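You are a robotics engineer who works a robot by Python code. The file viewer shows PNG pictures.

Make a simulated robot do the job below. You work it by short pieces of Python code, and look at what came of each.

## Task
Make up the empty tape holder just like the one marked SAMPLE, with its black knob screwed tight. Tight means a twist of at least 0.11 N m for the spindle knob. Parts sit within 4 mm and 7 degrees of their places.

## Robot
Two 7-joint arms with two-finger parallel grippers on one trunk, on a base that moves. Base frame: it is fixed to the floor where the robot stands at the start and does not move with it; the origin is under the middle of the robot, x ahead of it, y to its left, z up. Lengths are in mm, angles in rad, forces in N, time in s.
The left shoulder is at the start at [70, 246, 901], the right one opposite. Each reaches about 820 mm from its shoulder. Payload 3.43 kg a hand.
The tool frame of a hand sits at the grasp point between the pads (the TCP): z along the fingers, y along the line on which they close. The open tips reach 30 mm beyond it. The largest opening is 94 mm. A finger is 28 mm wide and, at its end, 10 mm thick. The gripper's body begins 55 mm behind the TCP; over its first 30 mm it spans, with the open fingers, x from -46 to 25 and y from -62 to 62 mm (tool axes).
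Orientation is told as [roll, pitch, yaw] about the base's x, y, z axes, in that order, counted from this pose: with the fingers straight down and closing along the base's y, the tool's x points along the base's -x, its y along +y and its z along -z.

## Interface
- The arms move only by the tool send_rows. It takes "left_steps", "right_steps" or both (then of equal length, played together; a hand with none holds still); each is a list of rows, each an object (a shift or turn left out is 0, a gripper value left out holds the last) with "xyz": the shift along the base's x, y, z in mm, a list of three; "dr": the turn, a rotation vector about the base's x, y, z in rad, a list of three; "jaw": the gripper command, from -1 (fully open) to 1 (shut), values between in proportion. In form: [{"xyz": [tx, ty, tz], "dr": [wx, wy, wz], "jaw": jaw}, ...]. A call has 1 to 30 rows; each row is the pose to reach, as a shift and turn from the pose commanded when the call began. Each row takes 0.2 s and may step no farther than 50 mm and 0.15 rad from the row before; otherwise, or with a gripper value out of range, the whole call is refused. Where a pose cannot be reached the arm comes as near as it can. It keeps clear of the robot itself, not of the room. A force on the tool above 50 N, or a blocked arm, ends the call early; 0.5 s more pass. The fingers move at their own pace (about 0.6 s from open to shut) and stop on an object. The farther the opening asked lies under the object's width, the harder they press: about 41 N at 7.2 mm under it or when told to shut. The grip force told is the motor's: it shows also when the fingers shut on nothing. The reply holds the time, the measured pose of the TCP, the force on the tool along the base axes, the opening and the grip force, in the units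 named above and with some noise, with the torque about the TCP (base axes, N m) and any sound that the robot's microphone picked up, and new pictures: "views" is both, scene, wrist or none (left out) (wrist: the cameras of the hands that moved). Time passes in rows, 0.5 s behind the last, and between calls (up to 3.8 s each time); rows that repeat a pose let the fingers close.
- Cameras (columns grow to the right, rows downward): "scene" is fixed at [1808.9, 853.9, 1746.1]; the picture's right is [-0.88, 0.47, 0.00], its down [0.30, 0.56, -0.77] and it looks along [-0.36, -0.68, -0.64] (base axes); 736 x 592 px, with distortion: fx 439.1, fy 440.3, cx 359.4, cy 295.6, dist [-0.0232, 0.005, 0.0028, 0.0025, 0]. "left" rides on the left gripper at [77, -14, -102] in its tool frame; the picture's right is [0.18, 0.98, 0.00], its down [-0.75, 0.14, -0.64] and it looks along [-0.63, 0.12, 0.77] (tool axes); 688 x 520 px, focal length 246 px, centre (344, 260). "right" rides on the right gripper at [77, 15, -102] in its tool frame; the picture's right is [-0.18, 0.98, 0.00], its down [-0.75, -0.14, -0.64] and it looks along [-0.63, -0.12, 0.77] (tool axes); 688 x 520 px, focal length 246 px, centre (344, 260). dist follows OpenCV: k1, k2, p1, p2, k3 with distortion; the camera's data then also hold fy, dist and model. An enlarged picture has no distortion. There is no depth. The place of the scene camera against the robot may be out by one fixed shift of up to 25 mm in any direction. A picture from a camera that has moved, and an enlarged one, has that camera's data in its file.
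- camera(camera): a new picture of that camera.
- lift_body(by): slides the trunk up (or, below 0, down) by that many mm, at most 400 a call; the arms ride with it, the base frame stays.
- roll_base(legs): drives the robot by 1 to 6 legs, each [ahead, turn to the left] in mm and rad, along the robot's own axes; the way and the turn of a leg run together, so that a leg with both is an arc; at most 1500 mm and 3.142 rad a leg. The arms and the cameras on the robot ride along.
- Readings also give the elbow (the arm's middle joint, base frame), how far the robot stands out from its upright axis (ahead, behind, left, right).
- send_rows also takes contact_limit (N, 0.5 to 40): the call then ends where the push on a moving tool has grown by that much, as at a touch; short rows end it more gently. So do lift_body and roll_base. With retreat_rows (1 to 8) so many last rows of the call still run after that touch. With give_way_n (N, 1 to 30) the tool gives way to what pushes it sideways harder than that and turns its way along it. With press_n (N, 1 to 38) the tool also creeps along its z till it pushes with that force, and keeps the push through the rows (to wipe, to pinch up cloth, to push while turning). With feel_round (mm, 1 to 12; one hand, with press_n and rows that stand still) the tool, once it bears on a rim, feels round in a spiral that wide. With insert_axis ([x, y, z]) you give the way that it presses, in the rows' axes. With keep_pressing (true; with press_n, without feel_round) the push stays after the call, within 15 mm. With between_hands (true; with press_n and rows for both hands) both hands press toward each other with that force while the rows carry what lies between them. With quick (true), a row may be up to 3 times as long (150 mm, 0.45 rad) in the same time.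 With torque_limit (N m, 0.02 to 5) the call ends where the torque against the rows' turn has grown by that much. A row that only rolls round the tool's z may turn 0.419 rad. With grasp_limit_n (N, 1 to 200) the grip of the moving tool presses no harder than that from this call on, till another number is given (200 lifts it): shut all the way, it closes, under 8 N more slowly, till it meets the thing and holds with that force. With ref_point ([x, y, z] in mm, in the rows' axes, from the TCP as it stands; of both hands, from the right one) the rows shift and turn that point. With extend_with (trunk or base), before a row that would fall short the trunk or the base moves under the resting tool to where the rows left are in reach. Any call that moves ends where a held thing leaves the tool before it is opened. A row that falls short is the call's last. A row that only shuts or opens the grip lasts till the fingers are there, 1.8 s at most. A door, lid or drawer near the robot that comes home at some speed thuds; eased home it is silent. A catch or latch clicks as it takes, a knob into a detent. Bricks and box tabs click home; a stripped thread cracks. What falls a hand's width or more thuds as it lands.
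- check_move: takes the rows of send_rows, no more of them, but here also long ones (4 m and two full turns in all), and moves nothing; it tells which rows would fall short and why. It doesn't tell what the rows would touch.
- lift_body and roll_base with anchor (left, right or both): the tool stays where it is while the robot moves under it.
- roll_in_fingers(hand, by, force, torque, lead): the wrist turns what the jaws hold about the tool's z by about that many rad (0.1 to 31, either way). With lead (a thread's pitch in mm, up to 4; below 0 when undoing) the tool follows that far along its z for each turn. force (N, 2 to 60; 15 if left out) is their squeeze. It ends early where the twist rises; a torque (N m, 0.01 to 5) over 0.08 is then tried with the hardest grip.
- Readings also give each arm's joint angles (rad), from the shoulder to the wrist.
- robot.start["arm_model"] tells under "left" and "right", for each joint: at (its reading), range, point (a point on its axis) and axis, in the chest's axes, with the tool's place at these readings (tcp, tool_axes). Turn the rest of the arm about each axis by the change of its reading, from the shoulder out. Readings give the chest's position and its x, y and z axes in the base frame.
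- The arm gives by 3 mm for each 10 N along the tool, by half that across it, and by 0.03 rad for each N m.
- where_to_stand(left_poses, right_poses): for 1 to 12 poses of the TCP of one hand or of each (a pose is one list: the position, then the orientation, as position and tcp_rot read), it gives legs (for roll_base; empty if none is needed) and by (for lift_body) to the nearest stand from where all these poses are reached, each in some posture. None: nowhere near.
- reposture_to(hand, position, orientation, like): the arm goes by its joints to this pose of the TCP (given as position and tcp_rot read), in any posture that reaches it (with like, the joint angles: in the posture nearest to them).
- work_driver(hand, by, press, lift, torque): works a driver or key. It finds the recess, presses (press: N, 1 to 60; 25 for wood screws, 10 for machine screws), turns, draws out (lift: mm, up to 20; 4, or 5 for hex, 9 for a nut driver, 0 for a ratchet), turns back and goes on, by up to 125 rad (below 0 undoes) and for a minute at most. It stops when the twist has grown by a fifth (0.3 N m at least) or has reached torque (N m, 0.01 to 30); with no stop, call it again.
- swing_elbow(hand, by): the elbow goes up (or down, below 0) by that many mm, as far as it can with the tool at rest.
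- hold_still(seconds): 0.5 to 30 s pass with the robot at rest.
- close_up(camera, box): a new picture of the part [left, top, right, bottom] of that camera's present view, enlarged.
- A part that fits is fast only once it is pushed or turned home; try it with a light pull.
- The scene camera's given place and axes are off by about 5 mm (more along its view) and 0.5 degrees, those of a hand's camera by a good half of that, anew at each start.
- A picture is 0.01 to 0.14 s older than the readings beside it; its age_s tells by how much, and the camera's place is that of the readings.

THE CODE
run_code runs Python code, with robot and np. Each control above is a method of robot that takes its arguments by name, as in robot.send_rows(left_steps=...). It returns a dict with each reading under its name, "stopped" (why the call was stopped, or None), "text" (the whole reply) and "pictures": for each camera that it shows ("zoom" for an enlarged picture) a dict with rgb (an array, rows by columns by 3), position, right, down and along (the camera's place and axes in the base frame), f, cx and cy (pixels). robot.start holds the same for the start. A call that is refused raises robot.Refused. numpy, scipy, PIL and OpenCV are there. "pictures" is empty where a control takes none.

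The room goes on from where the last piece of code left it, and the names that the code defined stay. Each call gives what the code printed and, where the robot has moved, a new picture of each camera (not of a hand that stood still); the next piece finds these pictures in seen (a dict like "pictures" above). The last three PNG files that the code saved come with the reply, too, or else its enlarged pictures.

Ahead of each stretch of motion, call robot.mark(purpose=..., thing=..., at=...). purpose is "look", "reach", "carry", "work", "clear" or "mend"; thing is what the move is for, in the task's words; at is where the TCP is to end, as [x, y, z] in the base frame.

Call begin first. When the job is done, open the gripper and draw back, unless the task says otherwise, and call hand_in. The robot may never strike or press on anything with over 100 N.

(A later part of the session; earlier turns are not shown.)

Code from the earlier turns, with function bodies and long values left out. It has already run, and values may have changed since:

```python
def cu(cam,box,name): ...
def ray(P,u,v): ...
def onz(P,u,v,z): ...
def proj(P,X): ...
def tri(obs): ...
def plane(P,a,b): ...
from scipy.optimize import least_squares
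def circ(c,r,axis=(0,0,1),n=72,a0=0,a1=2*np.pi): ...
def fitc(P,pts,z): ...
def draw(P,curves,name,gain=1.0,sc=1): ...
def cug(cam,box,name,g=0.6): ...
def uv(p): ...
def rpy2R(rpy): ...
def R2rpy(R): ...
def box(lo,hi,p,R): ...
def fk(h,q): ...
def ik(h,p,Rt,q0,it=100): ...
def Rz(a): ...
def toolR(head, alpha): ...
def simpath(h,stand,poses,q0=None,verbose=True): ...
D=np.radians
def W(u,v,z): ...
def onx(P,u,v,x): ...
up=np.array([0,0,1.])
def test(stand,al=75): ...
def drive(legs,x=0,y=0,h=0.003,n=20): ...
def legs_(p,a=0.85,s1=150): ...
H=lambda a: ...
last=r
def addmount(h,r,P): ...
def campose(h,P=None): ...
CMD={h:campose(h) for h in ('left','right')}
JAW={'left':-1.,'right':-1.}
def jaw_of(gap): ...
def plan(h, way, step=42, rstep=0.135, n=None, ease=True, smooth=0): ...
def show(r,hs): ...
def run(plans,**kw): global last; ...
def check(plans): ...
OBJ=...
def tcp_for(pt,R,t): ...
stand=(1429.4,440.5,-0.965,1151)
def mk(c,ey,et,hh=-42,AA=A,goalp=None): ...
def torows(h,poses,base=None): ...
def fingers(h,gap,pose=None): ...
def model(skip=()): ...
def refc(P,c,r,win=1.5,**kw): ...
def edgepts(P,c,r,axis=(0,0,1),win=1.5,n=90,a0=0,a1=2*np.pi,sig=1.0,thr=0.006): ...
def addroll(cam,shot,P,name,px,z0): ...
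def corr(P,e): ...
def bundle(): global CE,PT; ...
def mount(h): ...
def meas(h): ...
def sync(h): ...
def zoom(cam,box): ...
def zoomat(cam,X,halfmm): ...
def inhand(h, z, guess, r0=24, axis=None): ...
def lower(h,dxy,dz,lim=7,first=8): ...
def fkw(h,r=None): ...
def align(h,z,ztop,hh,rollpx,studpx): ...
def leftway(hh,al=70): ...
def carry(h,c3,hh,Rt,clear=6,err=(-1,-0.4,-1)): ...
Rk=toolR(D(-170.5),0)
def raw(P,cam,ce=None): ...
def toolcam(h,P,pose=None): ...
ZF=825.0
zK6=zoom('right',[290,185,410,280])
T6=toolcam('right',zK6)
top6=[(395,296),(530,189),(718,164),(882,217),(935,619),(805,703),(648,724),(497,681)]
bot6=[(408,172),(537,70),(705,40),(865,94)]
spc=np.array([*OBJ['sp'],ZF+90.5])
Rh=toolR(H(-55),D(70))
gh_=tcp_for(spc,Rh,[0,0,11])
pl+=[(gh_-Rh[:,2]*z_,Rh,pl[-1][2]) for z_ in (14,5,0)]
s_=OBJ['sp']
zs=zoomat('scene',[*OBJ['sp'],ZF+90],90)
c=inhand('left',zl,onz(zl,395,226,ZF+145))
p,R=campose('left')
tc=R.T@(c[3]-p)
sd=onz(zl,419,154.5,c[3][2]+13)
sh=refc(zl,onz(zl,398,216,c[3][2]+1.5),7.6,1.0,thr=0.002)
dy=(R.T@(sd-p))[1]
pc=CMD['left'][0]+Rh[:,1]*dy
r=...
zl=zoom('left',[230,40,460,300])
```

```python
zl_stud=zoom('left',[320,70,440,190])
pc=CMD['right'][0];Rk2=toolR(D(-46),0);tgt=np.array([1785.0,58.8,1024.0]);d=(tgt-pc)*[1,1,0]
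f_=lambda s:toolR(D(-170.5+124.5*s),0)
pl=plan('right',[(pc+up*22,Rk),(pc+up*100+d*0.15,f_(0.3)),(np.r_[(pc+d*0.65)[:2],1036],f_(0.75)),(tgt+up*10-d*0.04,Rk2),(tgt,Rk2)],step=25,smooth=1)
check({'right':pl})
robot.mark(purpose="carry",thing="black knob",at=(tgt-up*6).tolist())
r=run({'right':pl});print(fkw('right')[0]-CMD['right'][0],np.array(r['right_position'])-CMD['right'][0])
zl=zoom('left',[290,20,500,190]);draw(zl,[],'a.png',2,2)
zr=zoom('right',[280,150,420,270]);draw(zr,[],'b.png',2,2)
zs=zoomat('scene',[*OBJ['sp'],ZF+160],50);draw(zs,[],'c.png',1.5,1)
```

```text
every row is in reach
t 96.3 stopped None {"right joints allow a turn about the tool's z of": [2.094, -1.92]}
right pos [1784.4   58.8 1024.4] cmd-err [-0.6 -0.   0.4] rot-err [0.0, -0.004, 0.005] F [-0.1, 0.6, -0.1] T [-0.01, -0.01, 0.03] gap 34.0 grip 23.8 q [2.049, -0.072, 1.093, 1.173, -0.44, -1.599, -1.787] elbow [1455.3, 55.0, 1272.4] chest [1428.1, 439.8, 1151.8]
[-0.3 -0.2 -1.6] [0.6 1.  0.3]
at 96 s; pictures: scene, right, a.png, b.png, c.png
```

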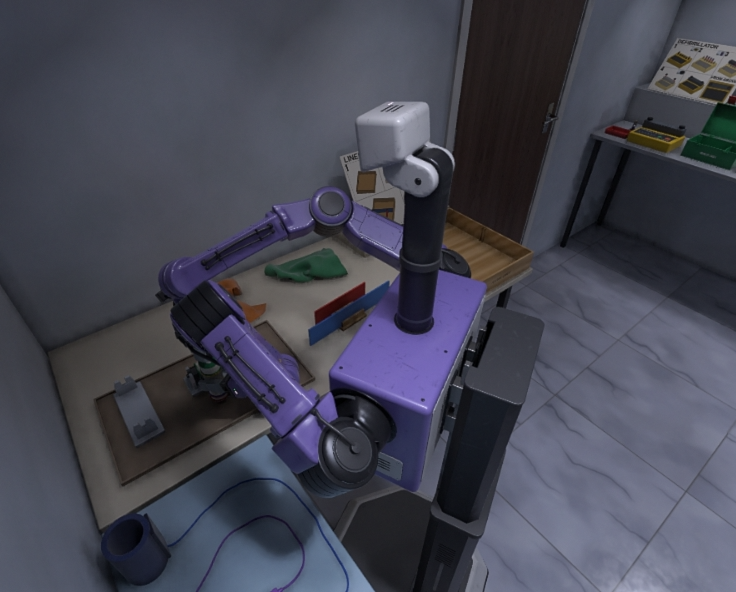

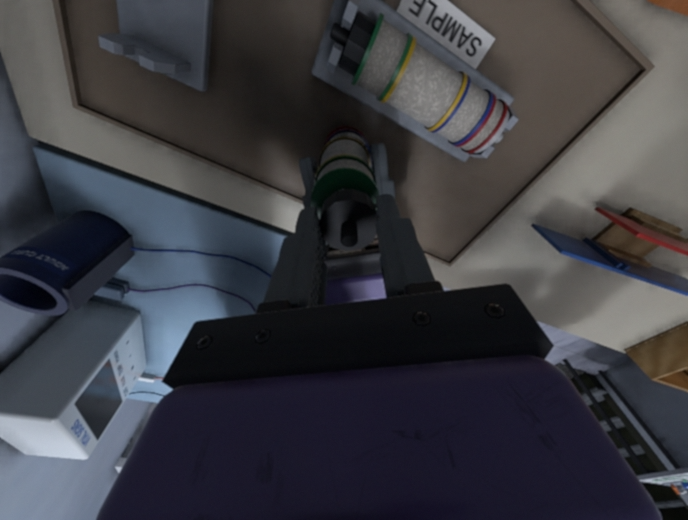

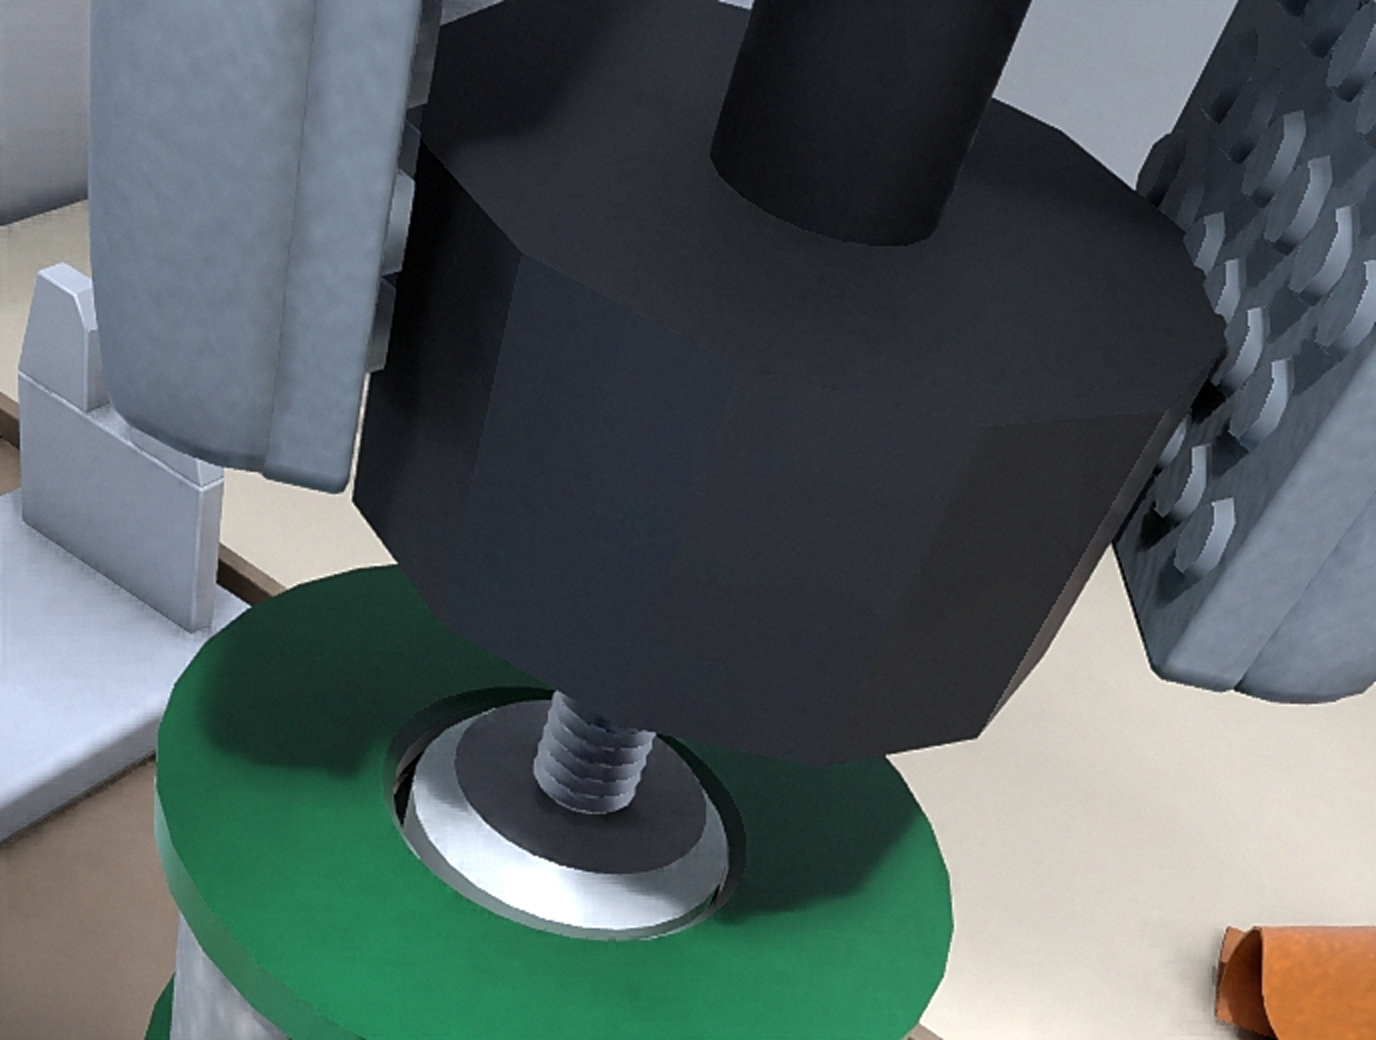

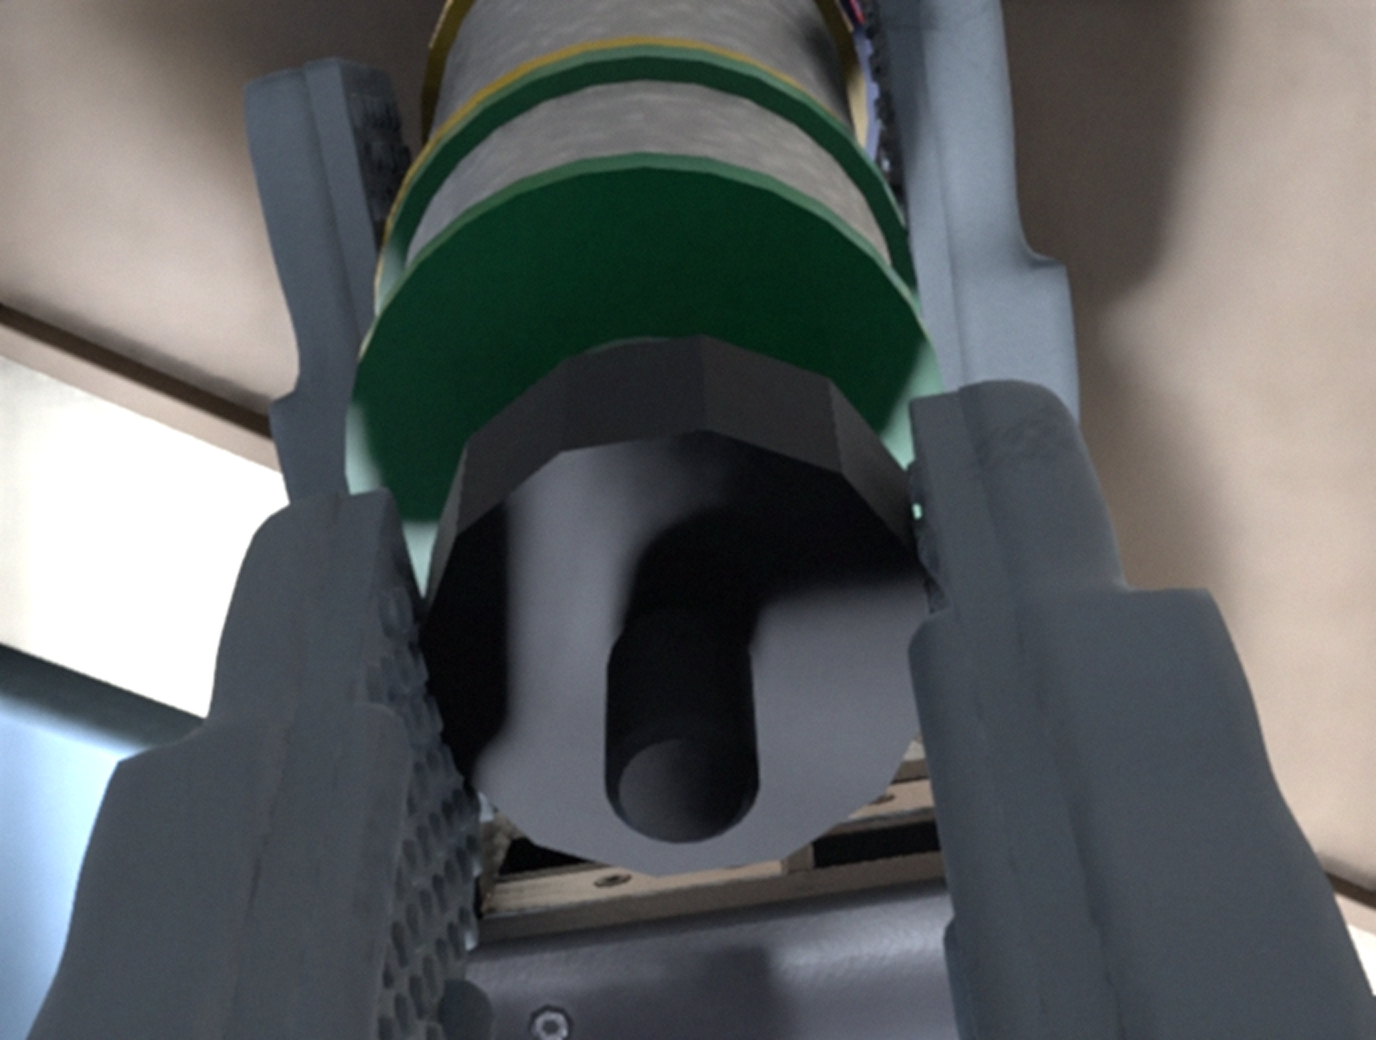

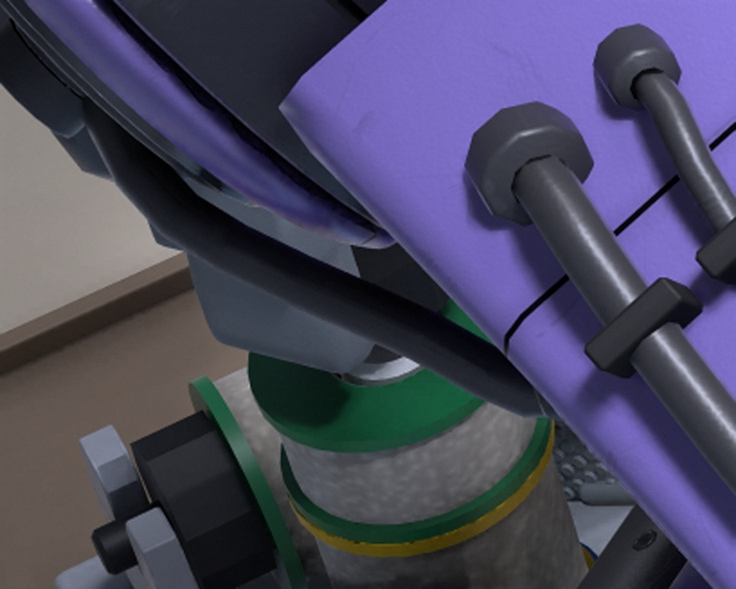

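```python
def fitknob(P,bots,tops,c0,r=18.0,hh=14.0):
    # bots/tops: list of (index,u,v)
    def mdl(x,i,t): a=x[3]+i*np.pi/6;return np.array([x[0]+r*np.cos(a),x[1]+r*np.sin(a),x[2]+x[4]*t])
    best=None
    for a0 in np.linspace(0,2*np.pi,8,endpoint=False):
        f=least_squares(lambda x:np.r_[np.concatenate([proj(P,mdl(x,i,0))-[u,v] for i,u,v in bots]+[proj(P,mdl(x,i,1))-[u,v] for i,u,v in tops]),(x[4]-hh)*0.1],[*c0,a0,hh])
        if best is None or f.cost<best.cost: best=f
    return best.x,np.abs(best.fun).max()
x,e=fitknob(zl,[(0,176,249.5),(1,222,311.5),(3,410,382.5),(4,489,368.5)],[(0,211.5,70),(1,260.5,126),(3,493,213),(4,583,205)],[1786,58,988])
print('knob bottom',np.round(x,2).tolist(),e)
g=inhand('left',zl,c[3]);print('green',g)
sh=refc(zl,onz(zl,290,393,g[3][2]+1.5),7.6,1.0,thr=0.002);print('shoulder',sh)
sh2=refc(zl,sh[0]-up*1.9,9.5,0.7,thr=0.002);print('chamfer',sh2)
st_=refc(zl_stud,sh[0]+up*11.5,2.05,0.8,thr=0.002);print('stud',st_)
draw(zl_stud,[circ(st_[0],st_[1]),circ(sh[0],sh[1]),circ(sh2[0],sh2[1]),circ(g[3],24)],'a.png',1.5,1)
kb=fitc(zr,np.array([(466,440),(572,356),(702,335),(832,379)])/2,988.5);print('right: knob bottom',kb)
for dz in (-1,0,1): print(dz,fitc(zr,np.array([(359,385),(410,273),(520,195),(640,168),(760,187),(860,253),(925,345),(345,470)])/2,988.5-(x[2]-g[3][2])+dz))
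```

```text
knob bottom [1785.65, 56.21, 987.7, 1.02, 14.0] 4.035539751282101
green (array([1787.7,   57.5,  970.7]), np.float64(24.274552988173504), 47, array([1787.2,   58.3,  971.3]))
shoulder (array([1787. ,   57.8,  972.8]), np.float64(7.599384259778216), 74)
chamfer (array([1786.9,   58. ,  970.9]), np.float64(9.646789782366861), 74)
stud (array([1786.5,   58.5,  984.3]), np.float64(2.0326477751487664), 81)
right: knob bottom (array([1783.5,   58.8,   18.3]), 0.007820224482276927)
-1 (array([1785.3,   60.5,   23.7]), 0.4214160866071275)
0 (array([1785.6,   60.1,   23.6]), 0.4183551282519353)
1 (array([1785.8,   59.7,   23.4]), 0.4152981412923573)
at 96 s; pictures: a.png
```

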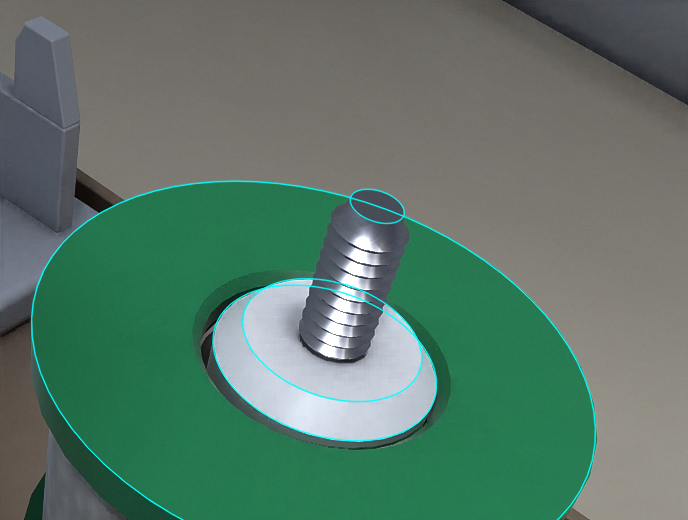

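```python
pc=CMD['right'][0]+np.array([1.6,1.6,0]);j=JAW['right']
robot.mark(purpose="carry",thing="black knob",at=(pc-up*6).tolist())
fk0=fkw('right')[0]
r=run({'right':[(pc-up*z_,Rk2,j) for z_ in (0.8,1.8,2.8,3.8,4.8,5.8,6.8,7.6)]},contact_limit=5)
print(fkw('right')[0]-fk0,r['left_wrist_force'])
zl=zoom('left',[290,20,500,190]);draw(zl,[],'a.png',2,2)
```

```text
t 98.1 stopped None {"right joints allow a turn about the tool's z of": [2.094, -1.92]}
right pos [1786.1   59.9 1018.5] cmd-err [-0.5 -0.5  2.1] rot-err [-0.001, -0.004, 0.003] F [-0.4, -0.1, 3.8] T [-0.02, 0.02, -0.02] gap 34.0 grip 23.7 q [2.042, -0.082, 1.086, 1.168, -0.445, -1.588, -1.787] elbow [1454.3, 55.0, 1271.8] chest [1427.8, 439.9, 1151.8]
[ 1.8  1.4 -5.3] [0.5, 0.4, 0.7]
at 98 s; pictures: scene, right, a.png
```

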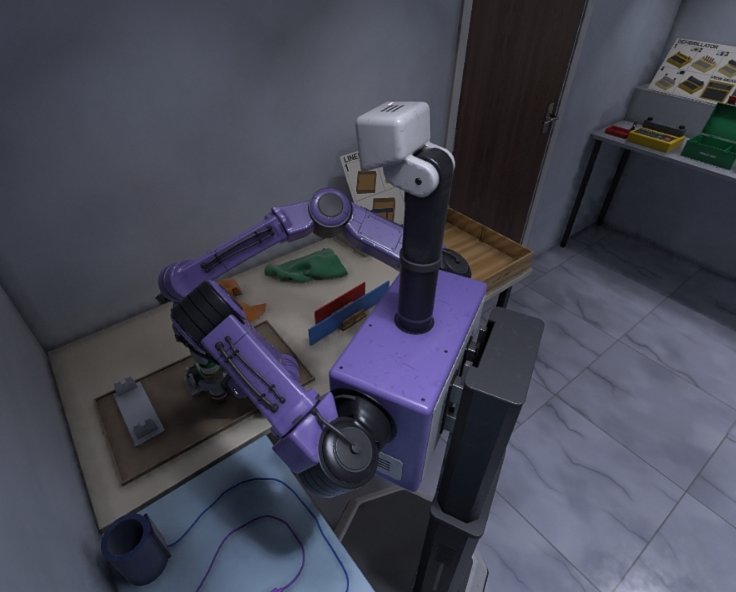

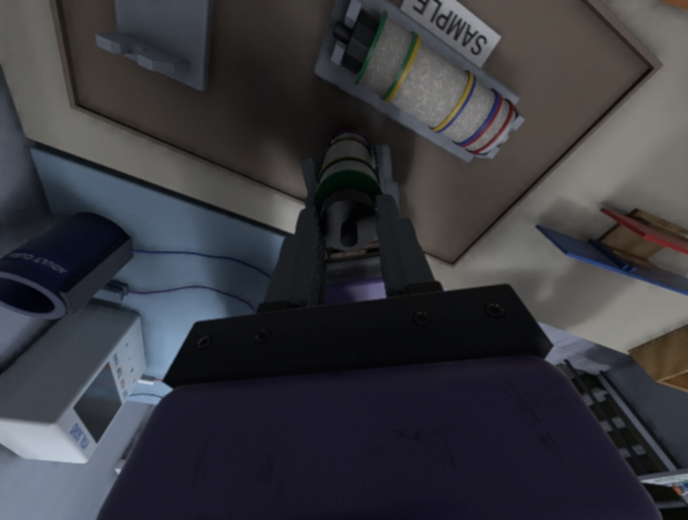

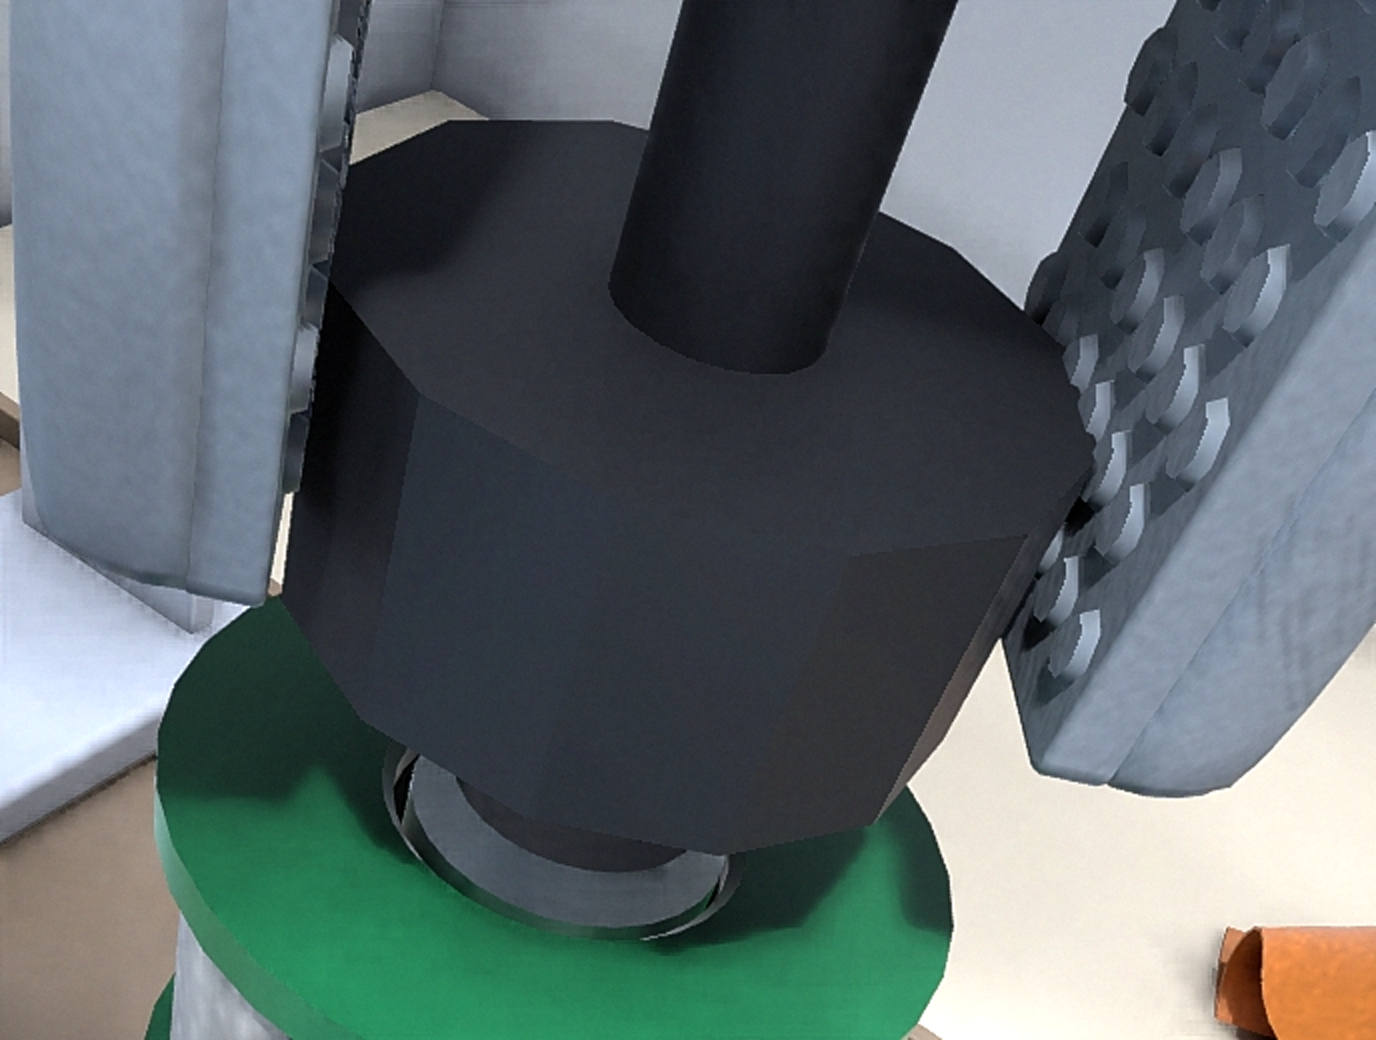

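```python
x0,e=fitknob(zl,[(0,141.5,299),(1,180,359),(3,364,426),(4,439,410.5)],[(0,165,141.5),(1,209,195.5),(3,425,277.5),(4,512,268),(8,475,123),(10,306,60.5),(11,225,61)][:4],[1787,58,982]);print(np.round(x0,2).tolist(),e)
zl_k0=zl
pc=CMD['right'][0];j=JAW['right']
robot.mark(purpose="work",thing="black knob",at=pc.tolist())
r=run({'right':[(pc,toolR(D(-46)-a,0),j) for a in np.linspace(0,1.96,15)[1:]]},press_n=6)
print(fkw('right')[0]-fk0,r['left_wrist_force'],r['left_ft_torque'])
zl=zoom('left',[290,20,500,190]);draw(zl,[],'a.png',2,2)
zr=zoom('right',[280,150,420,270]);draw(zr,[],'b.png',2,1)
```

```text
[1787.31, 58.64, 982.82, 1.03, 13.76] 4.201014409939717
t 101.6 stopped None {"right joints allow a turn about the tool's z of": [0.0, -3.84]}
right pos [1786.7   60.  1014.2] cmd-err [ 0.1 -0.4 -2.2] rot-err [-0.006, -0.006, 0.007] F [0.2, -0.3, 4.6] T [-0.01, -0.04, 0.0] gap 34.0 grip 23.7 q [2.297, -0.3, 0.665, 1.175, 0.035, -1.351, -0.164] elbow [1477.9, 122.6, 1315.0] chest [1427.8, 440.0, 1151.8]
[  1.9   1.7 -11. ] [0.1, -0.2, 0.3] [-0.02, -0.02, 0.01]
at 102 s; pictures: scene, right, a.png, b.png
```

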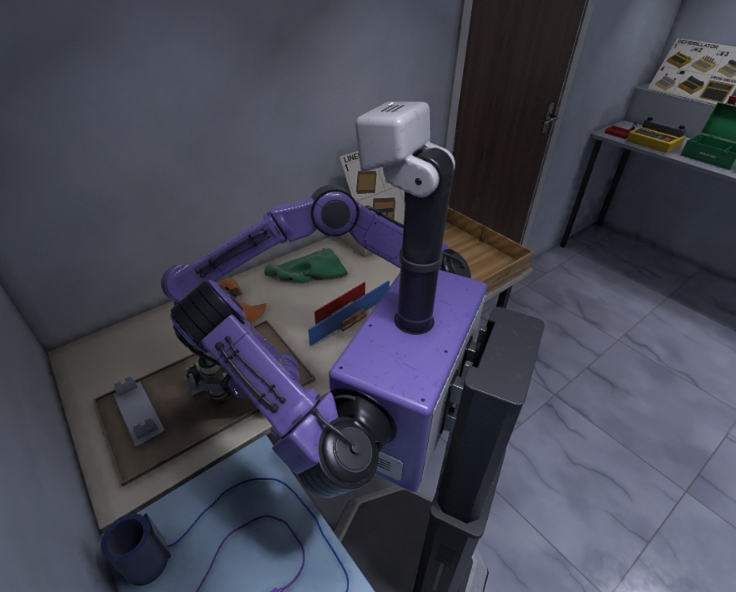

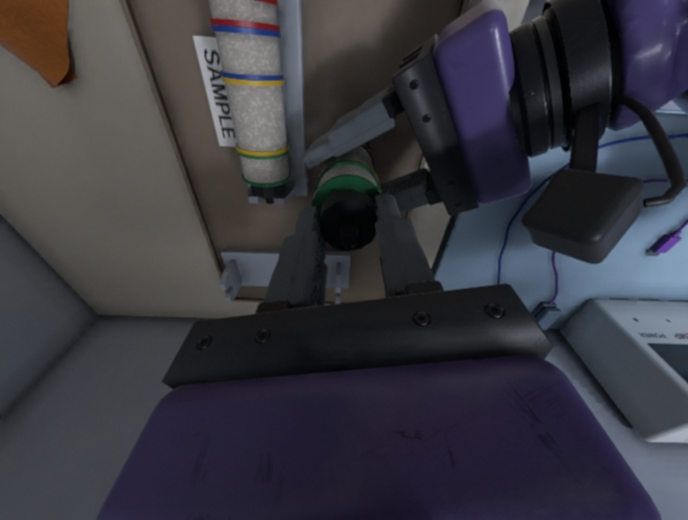

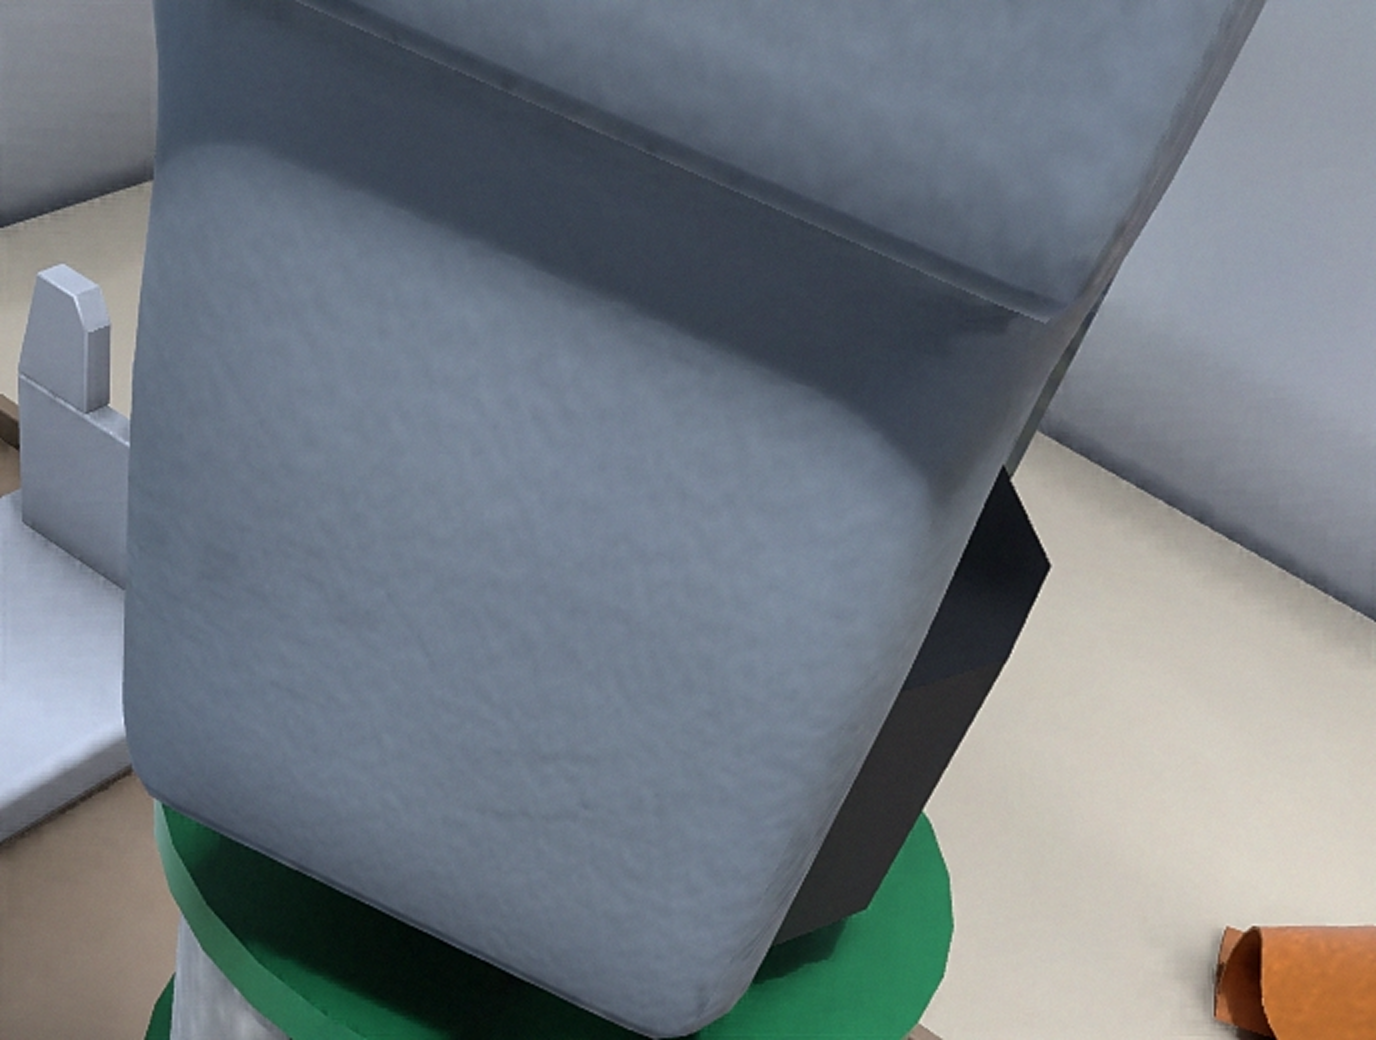

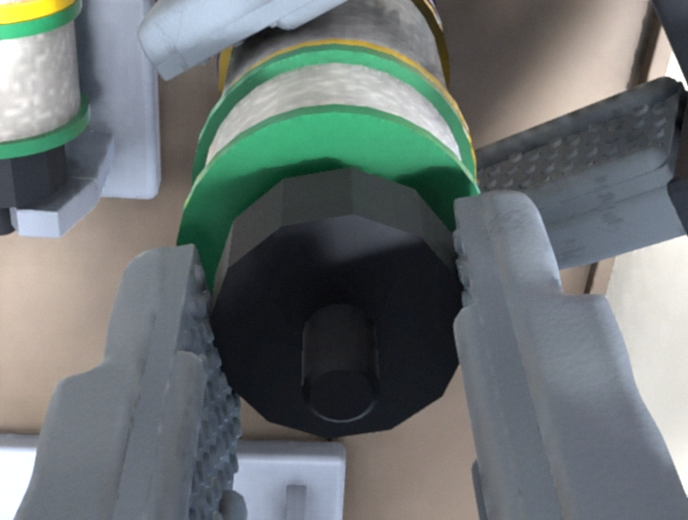

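```python
def knobz(P,pts_):
    out=[]
    for u,v in pts_:
        o,d=ray(P,u,v);c_=np.array([1787.0,58.0]);a=d[:2]@d[:2];b_=(o[:2]-c_)@d[:2];cc=(o[:2]-c_)@(o[:2]-c_)-18**2
        t=(-b_-np.sqrt(max(0,b_*b_-a*cc)))/a;X=o+t*d;out.append((round(X[2],2),round(np.degrees(np.arctan2(X[1]-58,X[0]-1787)),1)))
    return out
print(knobz(zl,[(433,455),(503,331)]),knobz(zl_k0,[(180,359),(364,426),(439,410.5),(209,195.5),(425,277.5)]))
pcl=CMD['left'][0];j=JAW['left']
robot.mark(purpose="work",thing="spindle with the tape rolls",at=(pcl-up*1).tolist())
r=run({'left':[(pcl,Rh,j)]*4},press_n=15,insert_axis=[0,0,-1],keep_pressing=True)
print(r['text'])
```

```text
[(np.float64(973.74), np.float64(-160.2)), (np.float64(988.64), np.float64(-160.3))] [(np.float64(981.91), np.float64(85.0)), (np.float64(982.74), np.float64(147.9)), (np.float64(983.09), np.float64(176.0)), (np.float64(996.25), np.float64(85.0)), (np.float64(996.64), np.float64(146.6))]
t 102.6 stopped None {'left_mean force': [0.5, 1.06, 11.63], 'left_still pressing with': 15, 'right_mean force': [1.11, -1.75, 2.71], "left joints allow a turn about the tool's z of": [1.047, -4.014]}
left pos [1778.4   68.2  919.4] cmd-err [0.2 1.6 0.2] rot-err [-0.006, -0.008, 0.002] F [0.6, 1.8, 17.1] T [-0.08, -0.01, -0.02] gap 48.7 grip 31.8 q [2.14, -0.136, 0.569, 2.079, -1.955, -1.662, 0.099] elbow [1769.9, 284.6, 1283.1] chest [1428.2, 440.5, 1152.0]
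clock: 102.6
left_position: [1778.3, 69.3, 919.3]
left_tcp_rot: [-0.004, 1.23, 2.342]
left_wrist_force: [0.6, 1.8, 17.1]
left_mean force: [0.5, 1.06, 11.63]
left_still pressing with: 15
left_ft_torque: [-0.08, -0.01, -0.02]
left_finger_gap: 48.7
left_grasp_force: 31.8
left_joint angles: [2.14, -0.136, 0.569, 2.079, -1.955, -1.662, 0.099]
left_elbow: [1769.9, 284.6, 1283.1]
right_position: [1785.6, 60.7, 1012.9]
right_tcp_rot: [-0.011, -0.002, 0.382]
right_wrist_force: [1.5, -3.3, 3.3]
right_mean force: [1.11, -1.75, 2.71]
right_ft_torque: [-0.07, -0.15, 0.01]
right_finger_gap: 34.0
right_grasp_force: 23.3
right_joint angles: [2.295, -0.304, 0.661, 1.173, 0.035, -1.349, -0.161]
right_elbow: [1475.7, 122.0, 1315.3]
left joints allow a turn about the tool's z of: [1.047, -4.014]
trunk travel left (down, up): [-731.0, 109.0]
robot x, y, heading: [1429.3, 440.8, -0.962]
stands out: [570.0, 272.0, 309.0, 314.0]
chest position: [1428.2, 440.5, 1152.0]
chest axes: [[0.5691, -0.8223, 0.0018], [0.8223, 0.5691, 0.0], [-0.001, 0.0014, 1.0]]
at 103 s; pictures: scene
```

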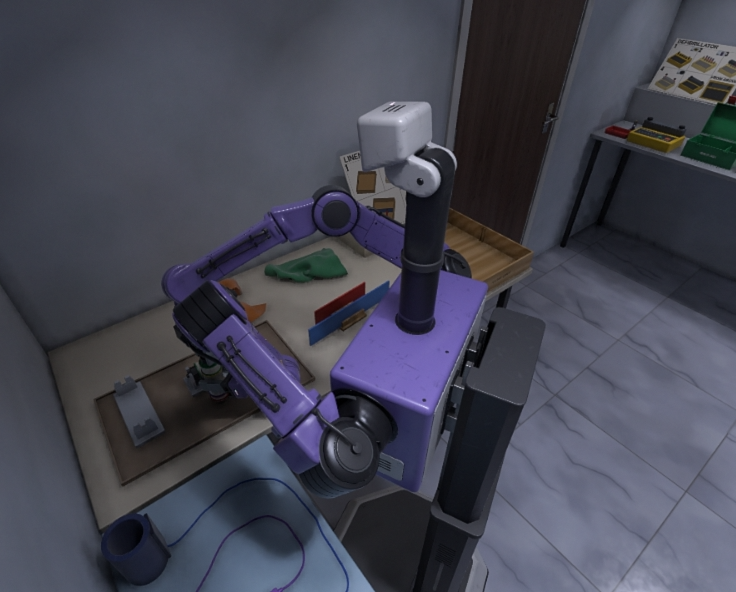

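```python
zl_k1=zoom('left',[290,20,500,190])
robot.mark(purpose="work",thing="black knob",at=[1786.3,60,1012])
def rif(**kw):
    global last
    r=robot.roll_in_fingers(hand='right',**kw);last=r
    CMD['right']=meas('right');JAW['right']=jaw_of(r['right_finger_gap'])
    show(r,['right','left']);print(fkw('right')[0]-fk0,r['right_tcp_rot']);return r
r=rif(by=6.3,force=20,torque=0.17,lead=1.0)
zl=zoom('left',[290,20,500,190]);draw(zl,[],'a.png',2,2)
zr=zoom('right',[280,150,420,270]);draw(zr,[],'b.png',2,1)
draw(zl_k1,[],'c.png',2,1)
```

```text
t 129.5 stopped None {'left_mean force': [0.43, 0.0, 15.55], 'left_still pressing with': 15, 'right_mean force': [0.25, -0.54, 0.38], 'fingers rolled': 6.301, 'strokes': 4}
right pos [1783.3   58.6 1011.6] cmd-err [-0.3 -0.6 -0.1] rot-err [0.0, 0.0, 0.0] F [1.3, 0.4, -0.6] T [-0.02, -0.01, 0.01] gap 52.1 grip 0.1 q [1.747, 0.002, 1.478, 1.164, -0.759, -1.899, -2.71] elbow [1454.2, 25.6, 1200.4] chest [1428.2, 440.1, 1152.1]
left pos [1777.8   69.1  918.4] cmd-err [-0.4  2.5 -0.8] rot-err [-0.005, -0.005, 0.002] F [0.8, -0.6, 15.4] T [-0.11, 0.0, 0.01] gap 48.5 grip 31.4 q [2.14, -0.14, 0.569, 2.079, -1.957, -1.656, 0.099] elbow [1768.8, 283.1, 1284.6] chest [1428.2, 440.1, 1152.1]
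[  0.6  -0.7 -12.8] [-0.003, -0.004, -2.775]
at 130 s; pictures: scene, right, a.png, b.png, c.png
```

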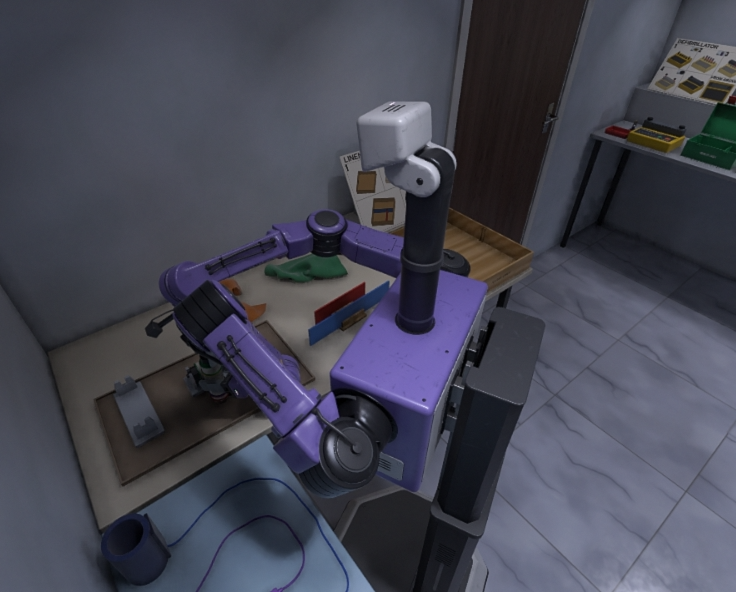

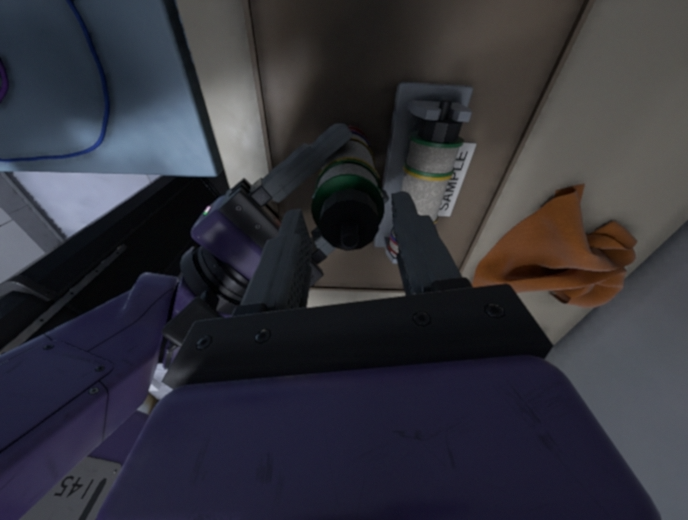

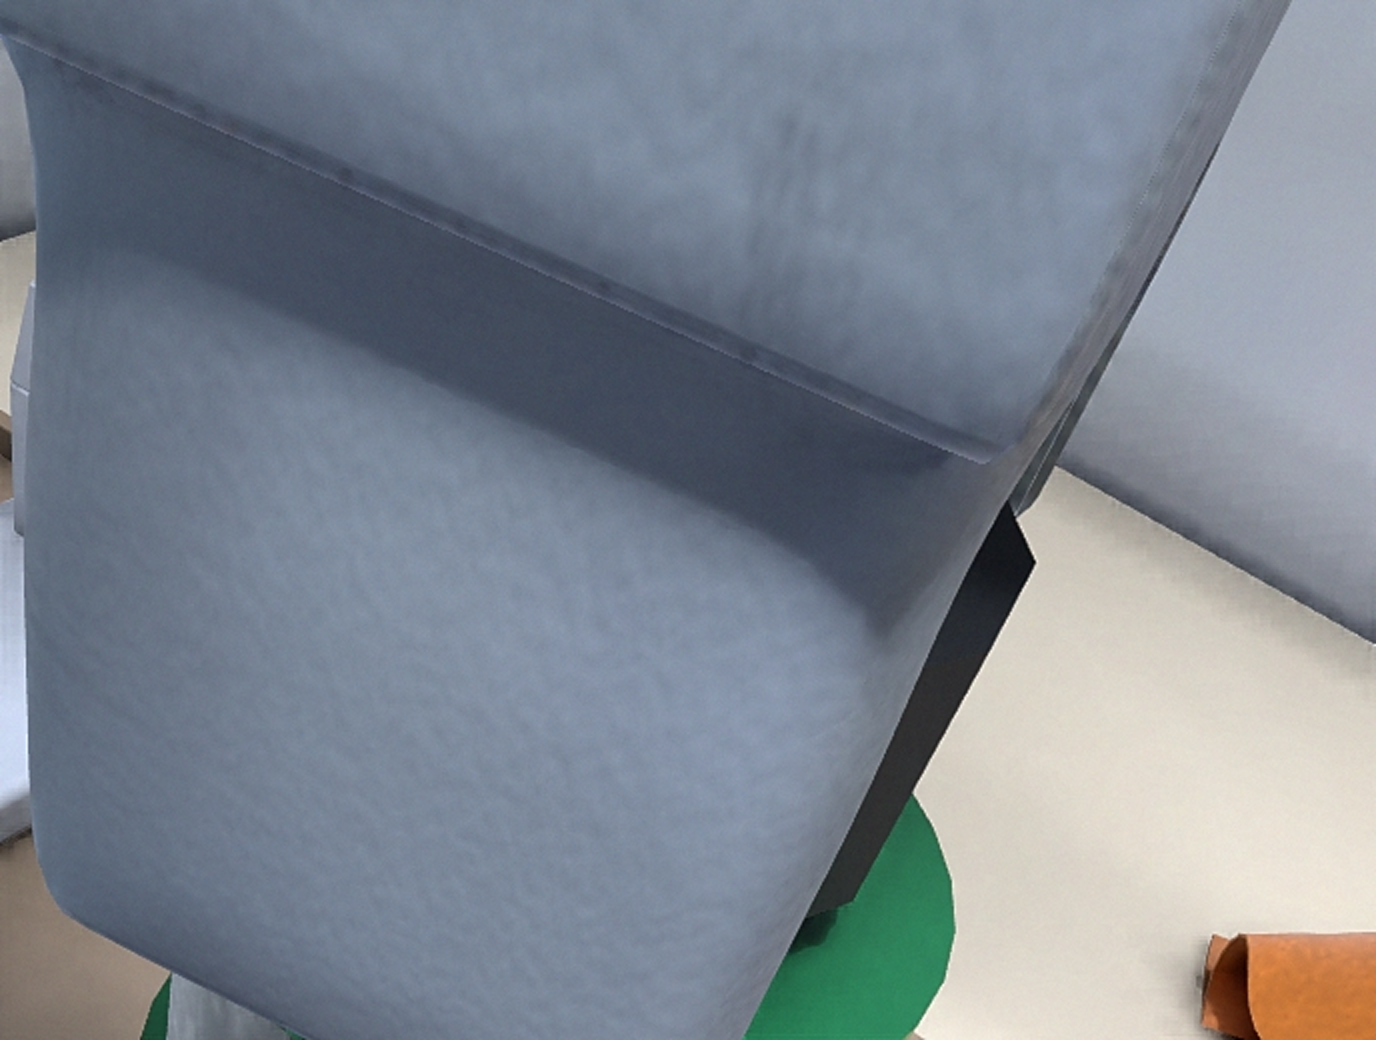

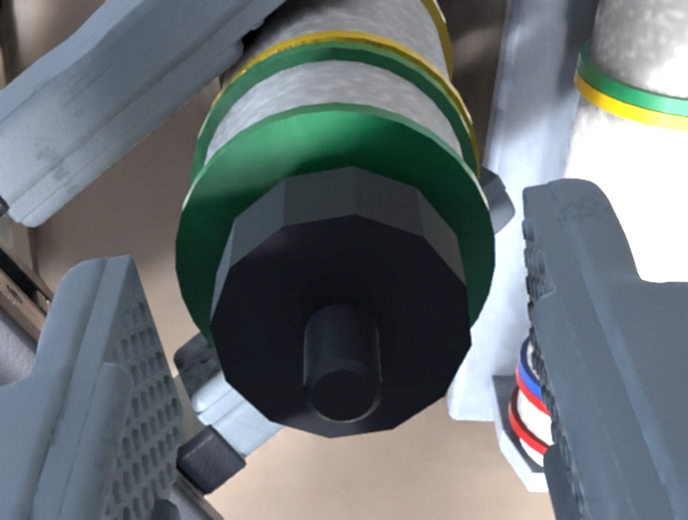

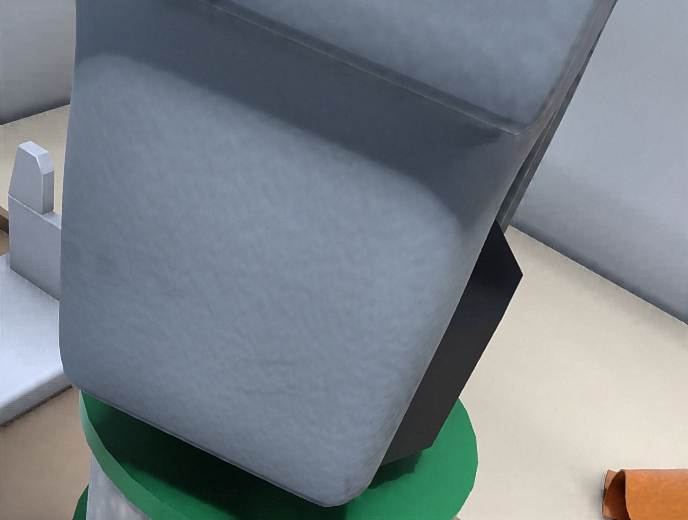

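```python
def kz(vs,cxy=(1787.0,58.0)):
    best=None
    for a0 in np.linspace(0,2*np.pi,12,endpoint=False):
        f=least_squares(lambda x:np.concatenate([proj(zl_k0,[x[2]+18*np.cos(x[1]+i*np.pi/6),x[3]+18*np.sin(x[1]+i*np.pi/6),x[0]+14*t])-[u,v] for i,t,u,v in vs]+[(x[2:]-cxy)*6]),[977,a0,*cxy])
        if best is None or f.cost<best.cost: best=f
    return np.round(best.x,2).tolist(),round(np.abs(best.fun).max(),1)
print('before press',kz([(0,0,433,455),(0,1,503,331),(1,1,525,283)]))
print('after press',kz([(0,0,432,446),(1,1,522,274)]))
print('after turn',kz([(0,0,426,451),(1,1,517.5,281)]))
pr,Rr=CMD['right'];hd_r=np.arctan2(Rr[1,0],Rr[0,0]);print(np.degrees(hd_r),pr)
for a in (50,40,30): check({'right':[(pr,toolR(D(a),0),JAW['right'])]})
for a in (-150,-160,-170): check({'right':[(pr,toolR(D(-60),0),JAW['right']),(pr,toolR(D(a),0),JAW['right'])]})
```

```text
before press ([976.67, 3.26, 1786.5, 57.92], np.float64(3.0))
after press ([977.24, 3.27, 1787.05, 58.05], np.float64(0.5))
after turn ([976.73, 3.25, 1787.2, 58.11], np.float64(1.2))
21.005618191473204 [1783.6   59.2 1011.7]
every row is in reach
every row is in reach
every row is in reach
every row is in reach
every row is in reach
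every row is in reach
at 130 s; pictures: scene
```

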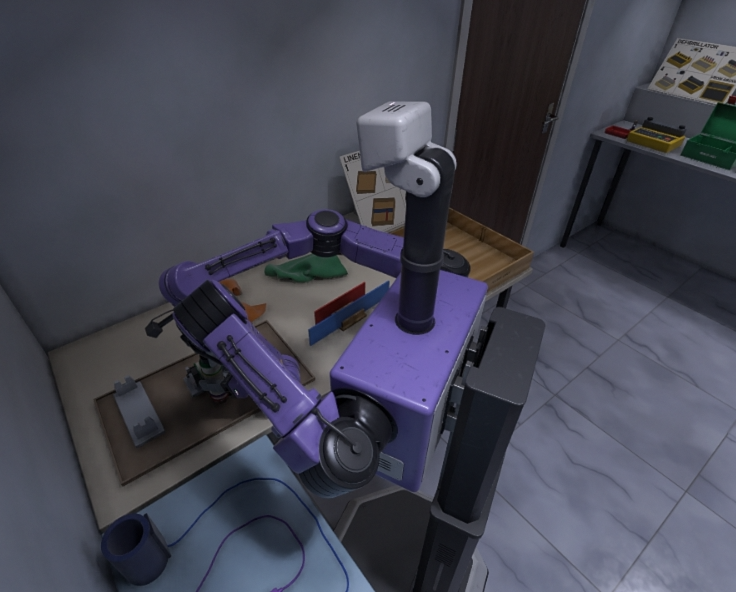

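```python
robot.mark(purpose="work",thing="black knob",at=[1784,59.3,1007.7])
r=rif(by=31,force=20,torque=0.17,lead=1.0)
print(r['text'])
zl=zoom('left',[290,20,500,190]);draw(zl,[],'a.png',2,2)
zr=zoom('right',[280,150,420,270]);draw(zr,[],'b.png',2,1)
zs=zoomat('scene',[*OBJ['sp'],ZF+100],100);draw(zs,[],'c.png',1.5,1)
```

```text
t 181.0 stopped the twist at the wrist rose to the torque asked for {'left_mean force': [0.04, 0.26, 13.98], 'left_still pressing with': 15, 'right_mean force': [0.01, -0.38, 0.03], 'fingers rolled': 16.895, 'strokes': 8}
right pos [1785.4   59.9 1007. ] cmd-err [-0.  -0.2 -0.7] rot-err [0.0, 0.0, 0.0] F [-0.3, 0.9, -0.2] T [0.01, -0.01, 0.01] gap 52.1 grip 0.0 q [1.84, -0.017, 1.339, 1.166, -0.677, -1.773, -1.504] elbow [1454.8, 29.4, 1221.3] chest [1428.2, 440.1, 1152.2]
left pos [1777.3   68.8  919.1] cmd-err [-0.9  2.2 -0.1] rot-err [-0.002, -0.007, 0.002] F [-0.1, 0.2, 14.5] T [-0.04, -0.08, 0.01] gap 48.6 grip 31.2 q [2.14, -0.141, 0.569, 2.077, -1.953, -1.656, 0.096] elbow [1768.8, 283.1, 1284.6] chest [1428.2, 440.1, 1152.2]
[  1.7   0.7 -16.3] [0.005, 0.0, 2.222]
clock: 181.0
left_position: [1777.9, 68.7, 917.9]
left_tcp_rot: [-0.011, 1.229, 2.336]
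left_wrist_force: [-0.1, 0.2, 14.5]
left_mean force: [0.04, 0.26, 13.98]
left_still pressing with: 15
left_ft_torque: [-0.04, -0.08, 0.01]
left_finger_gap: 48.6
left_grasp_force: 31.2
left_joint angles: [2.14, -0.141, 0.569, 2.077, -1.953, -1.656, 0.096]
left_elbow: [1768.8, 283.1, 1284.6]
right_position: [1785.5, 60.5, 1008.7]
right_tcp_rot: [0.005, 0.0, 2.222]
right_wrist_force: [-0.3, 0.9, -0.2]
right_mean force: [0.01, -0.38, 0.03]
right_ft_torque: [0.01, -0.01, 0.01]
right_finger_gap: 52.1
right_grasp_force: 0.0
right_joint angles: [1.84, -0.017, 1.339, 1.166, -0.677, -1.773, -1.504]
right_elbow: [1454.8, 29.4, 1221.3]
trunk travel left (down, up): [-733.0, 107.0]
robot x, y, heading: [1429.3, 440.8, -0.962]
stands out: [620.0, 272.0, 309.0, 309.0]
chest position: [1428.2, 440.1, 1152.2]
chest axes: [[0.5691, -0.8223, 0.0014], [0.8223, 0.5691, 0.0002], [-0.001, 0.0011, 1.0]]
fingers rolled: 16.895
strokes: 8
stopped: the twist at the wrist rose to the torque asked for
at 181 s; pictures: scene, right, a.png, b.png, c.png
```

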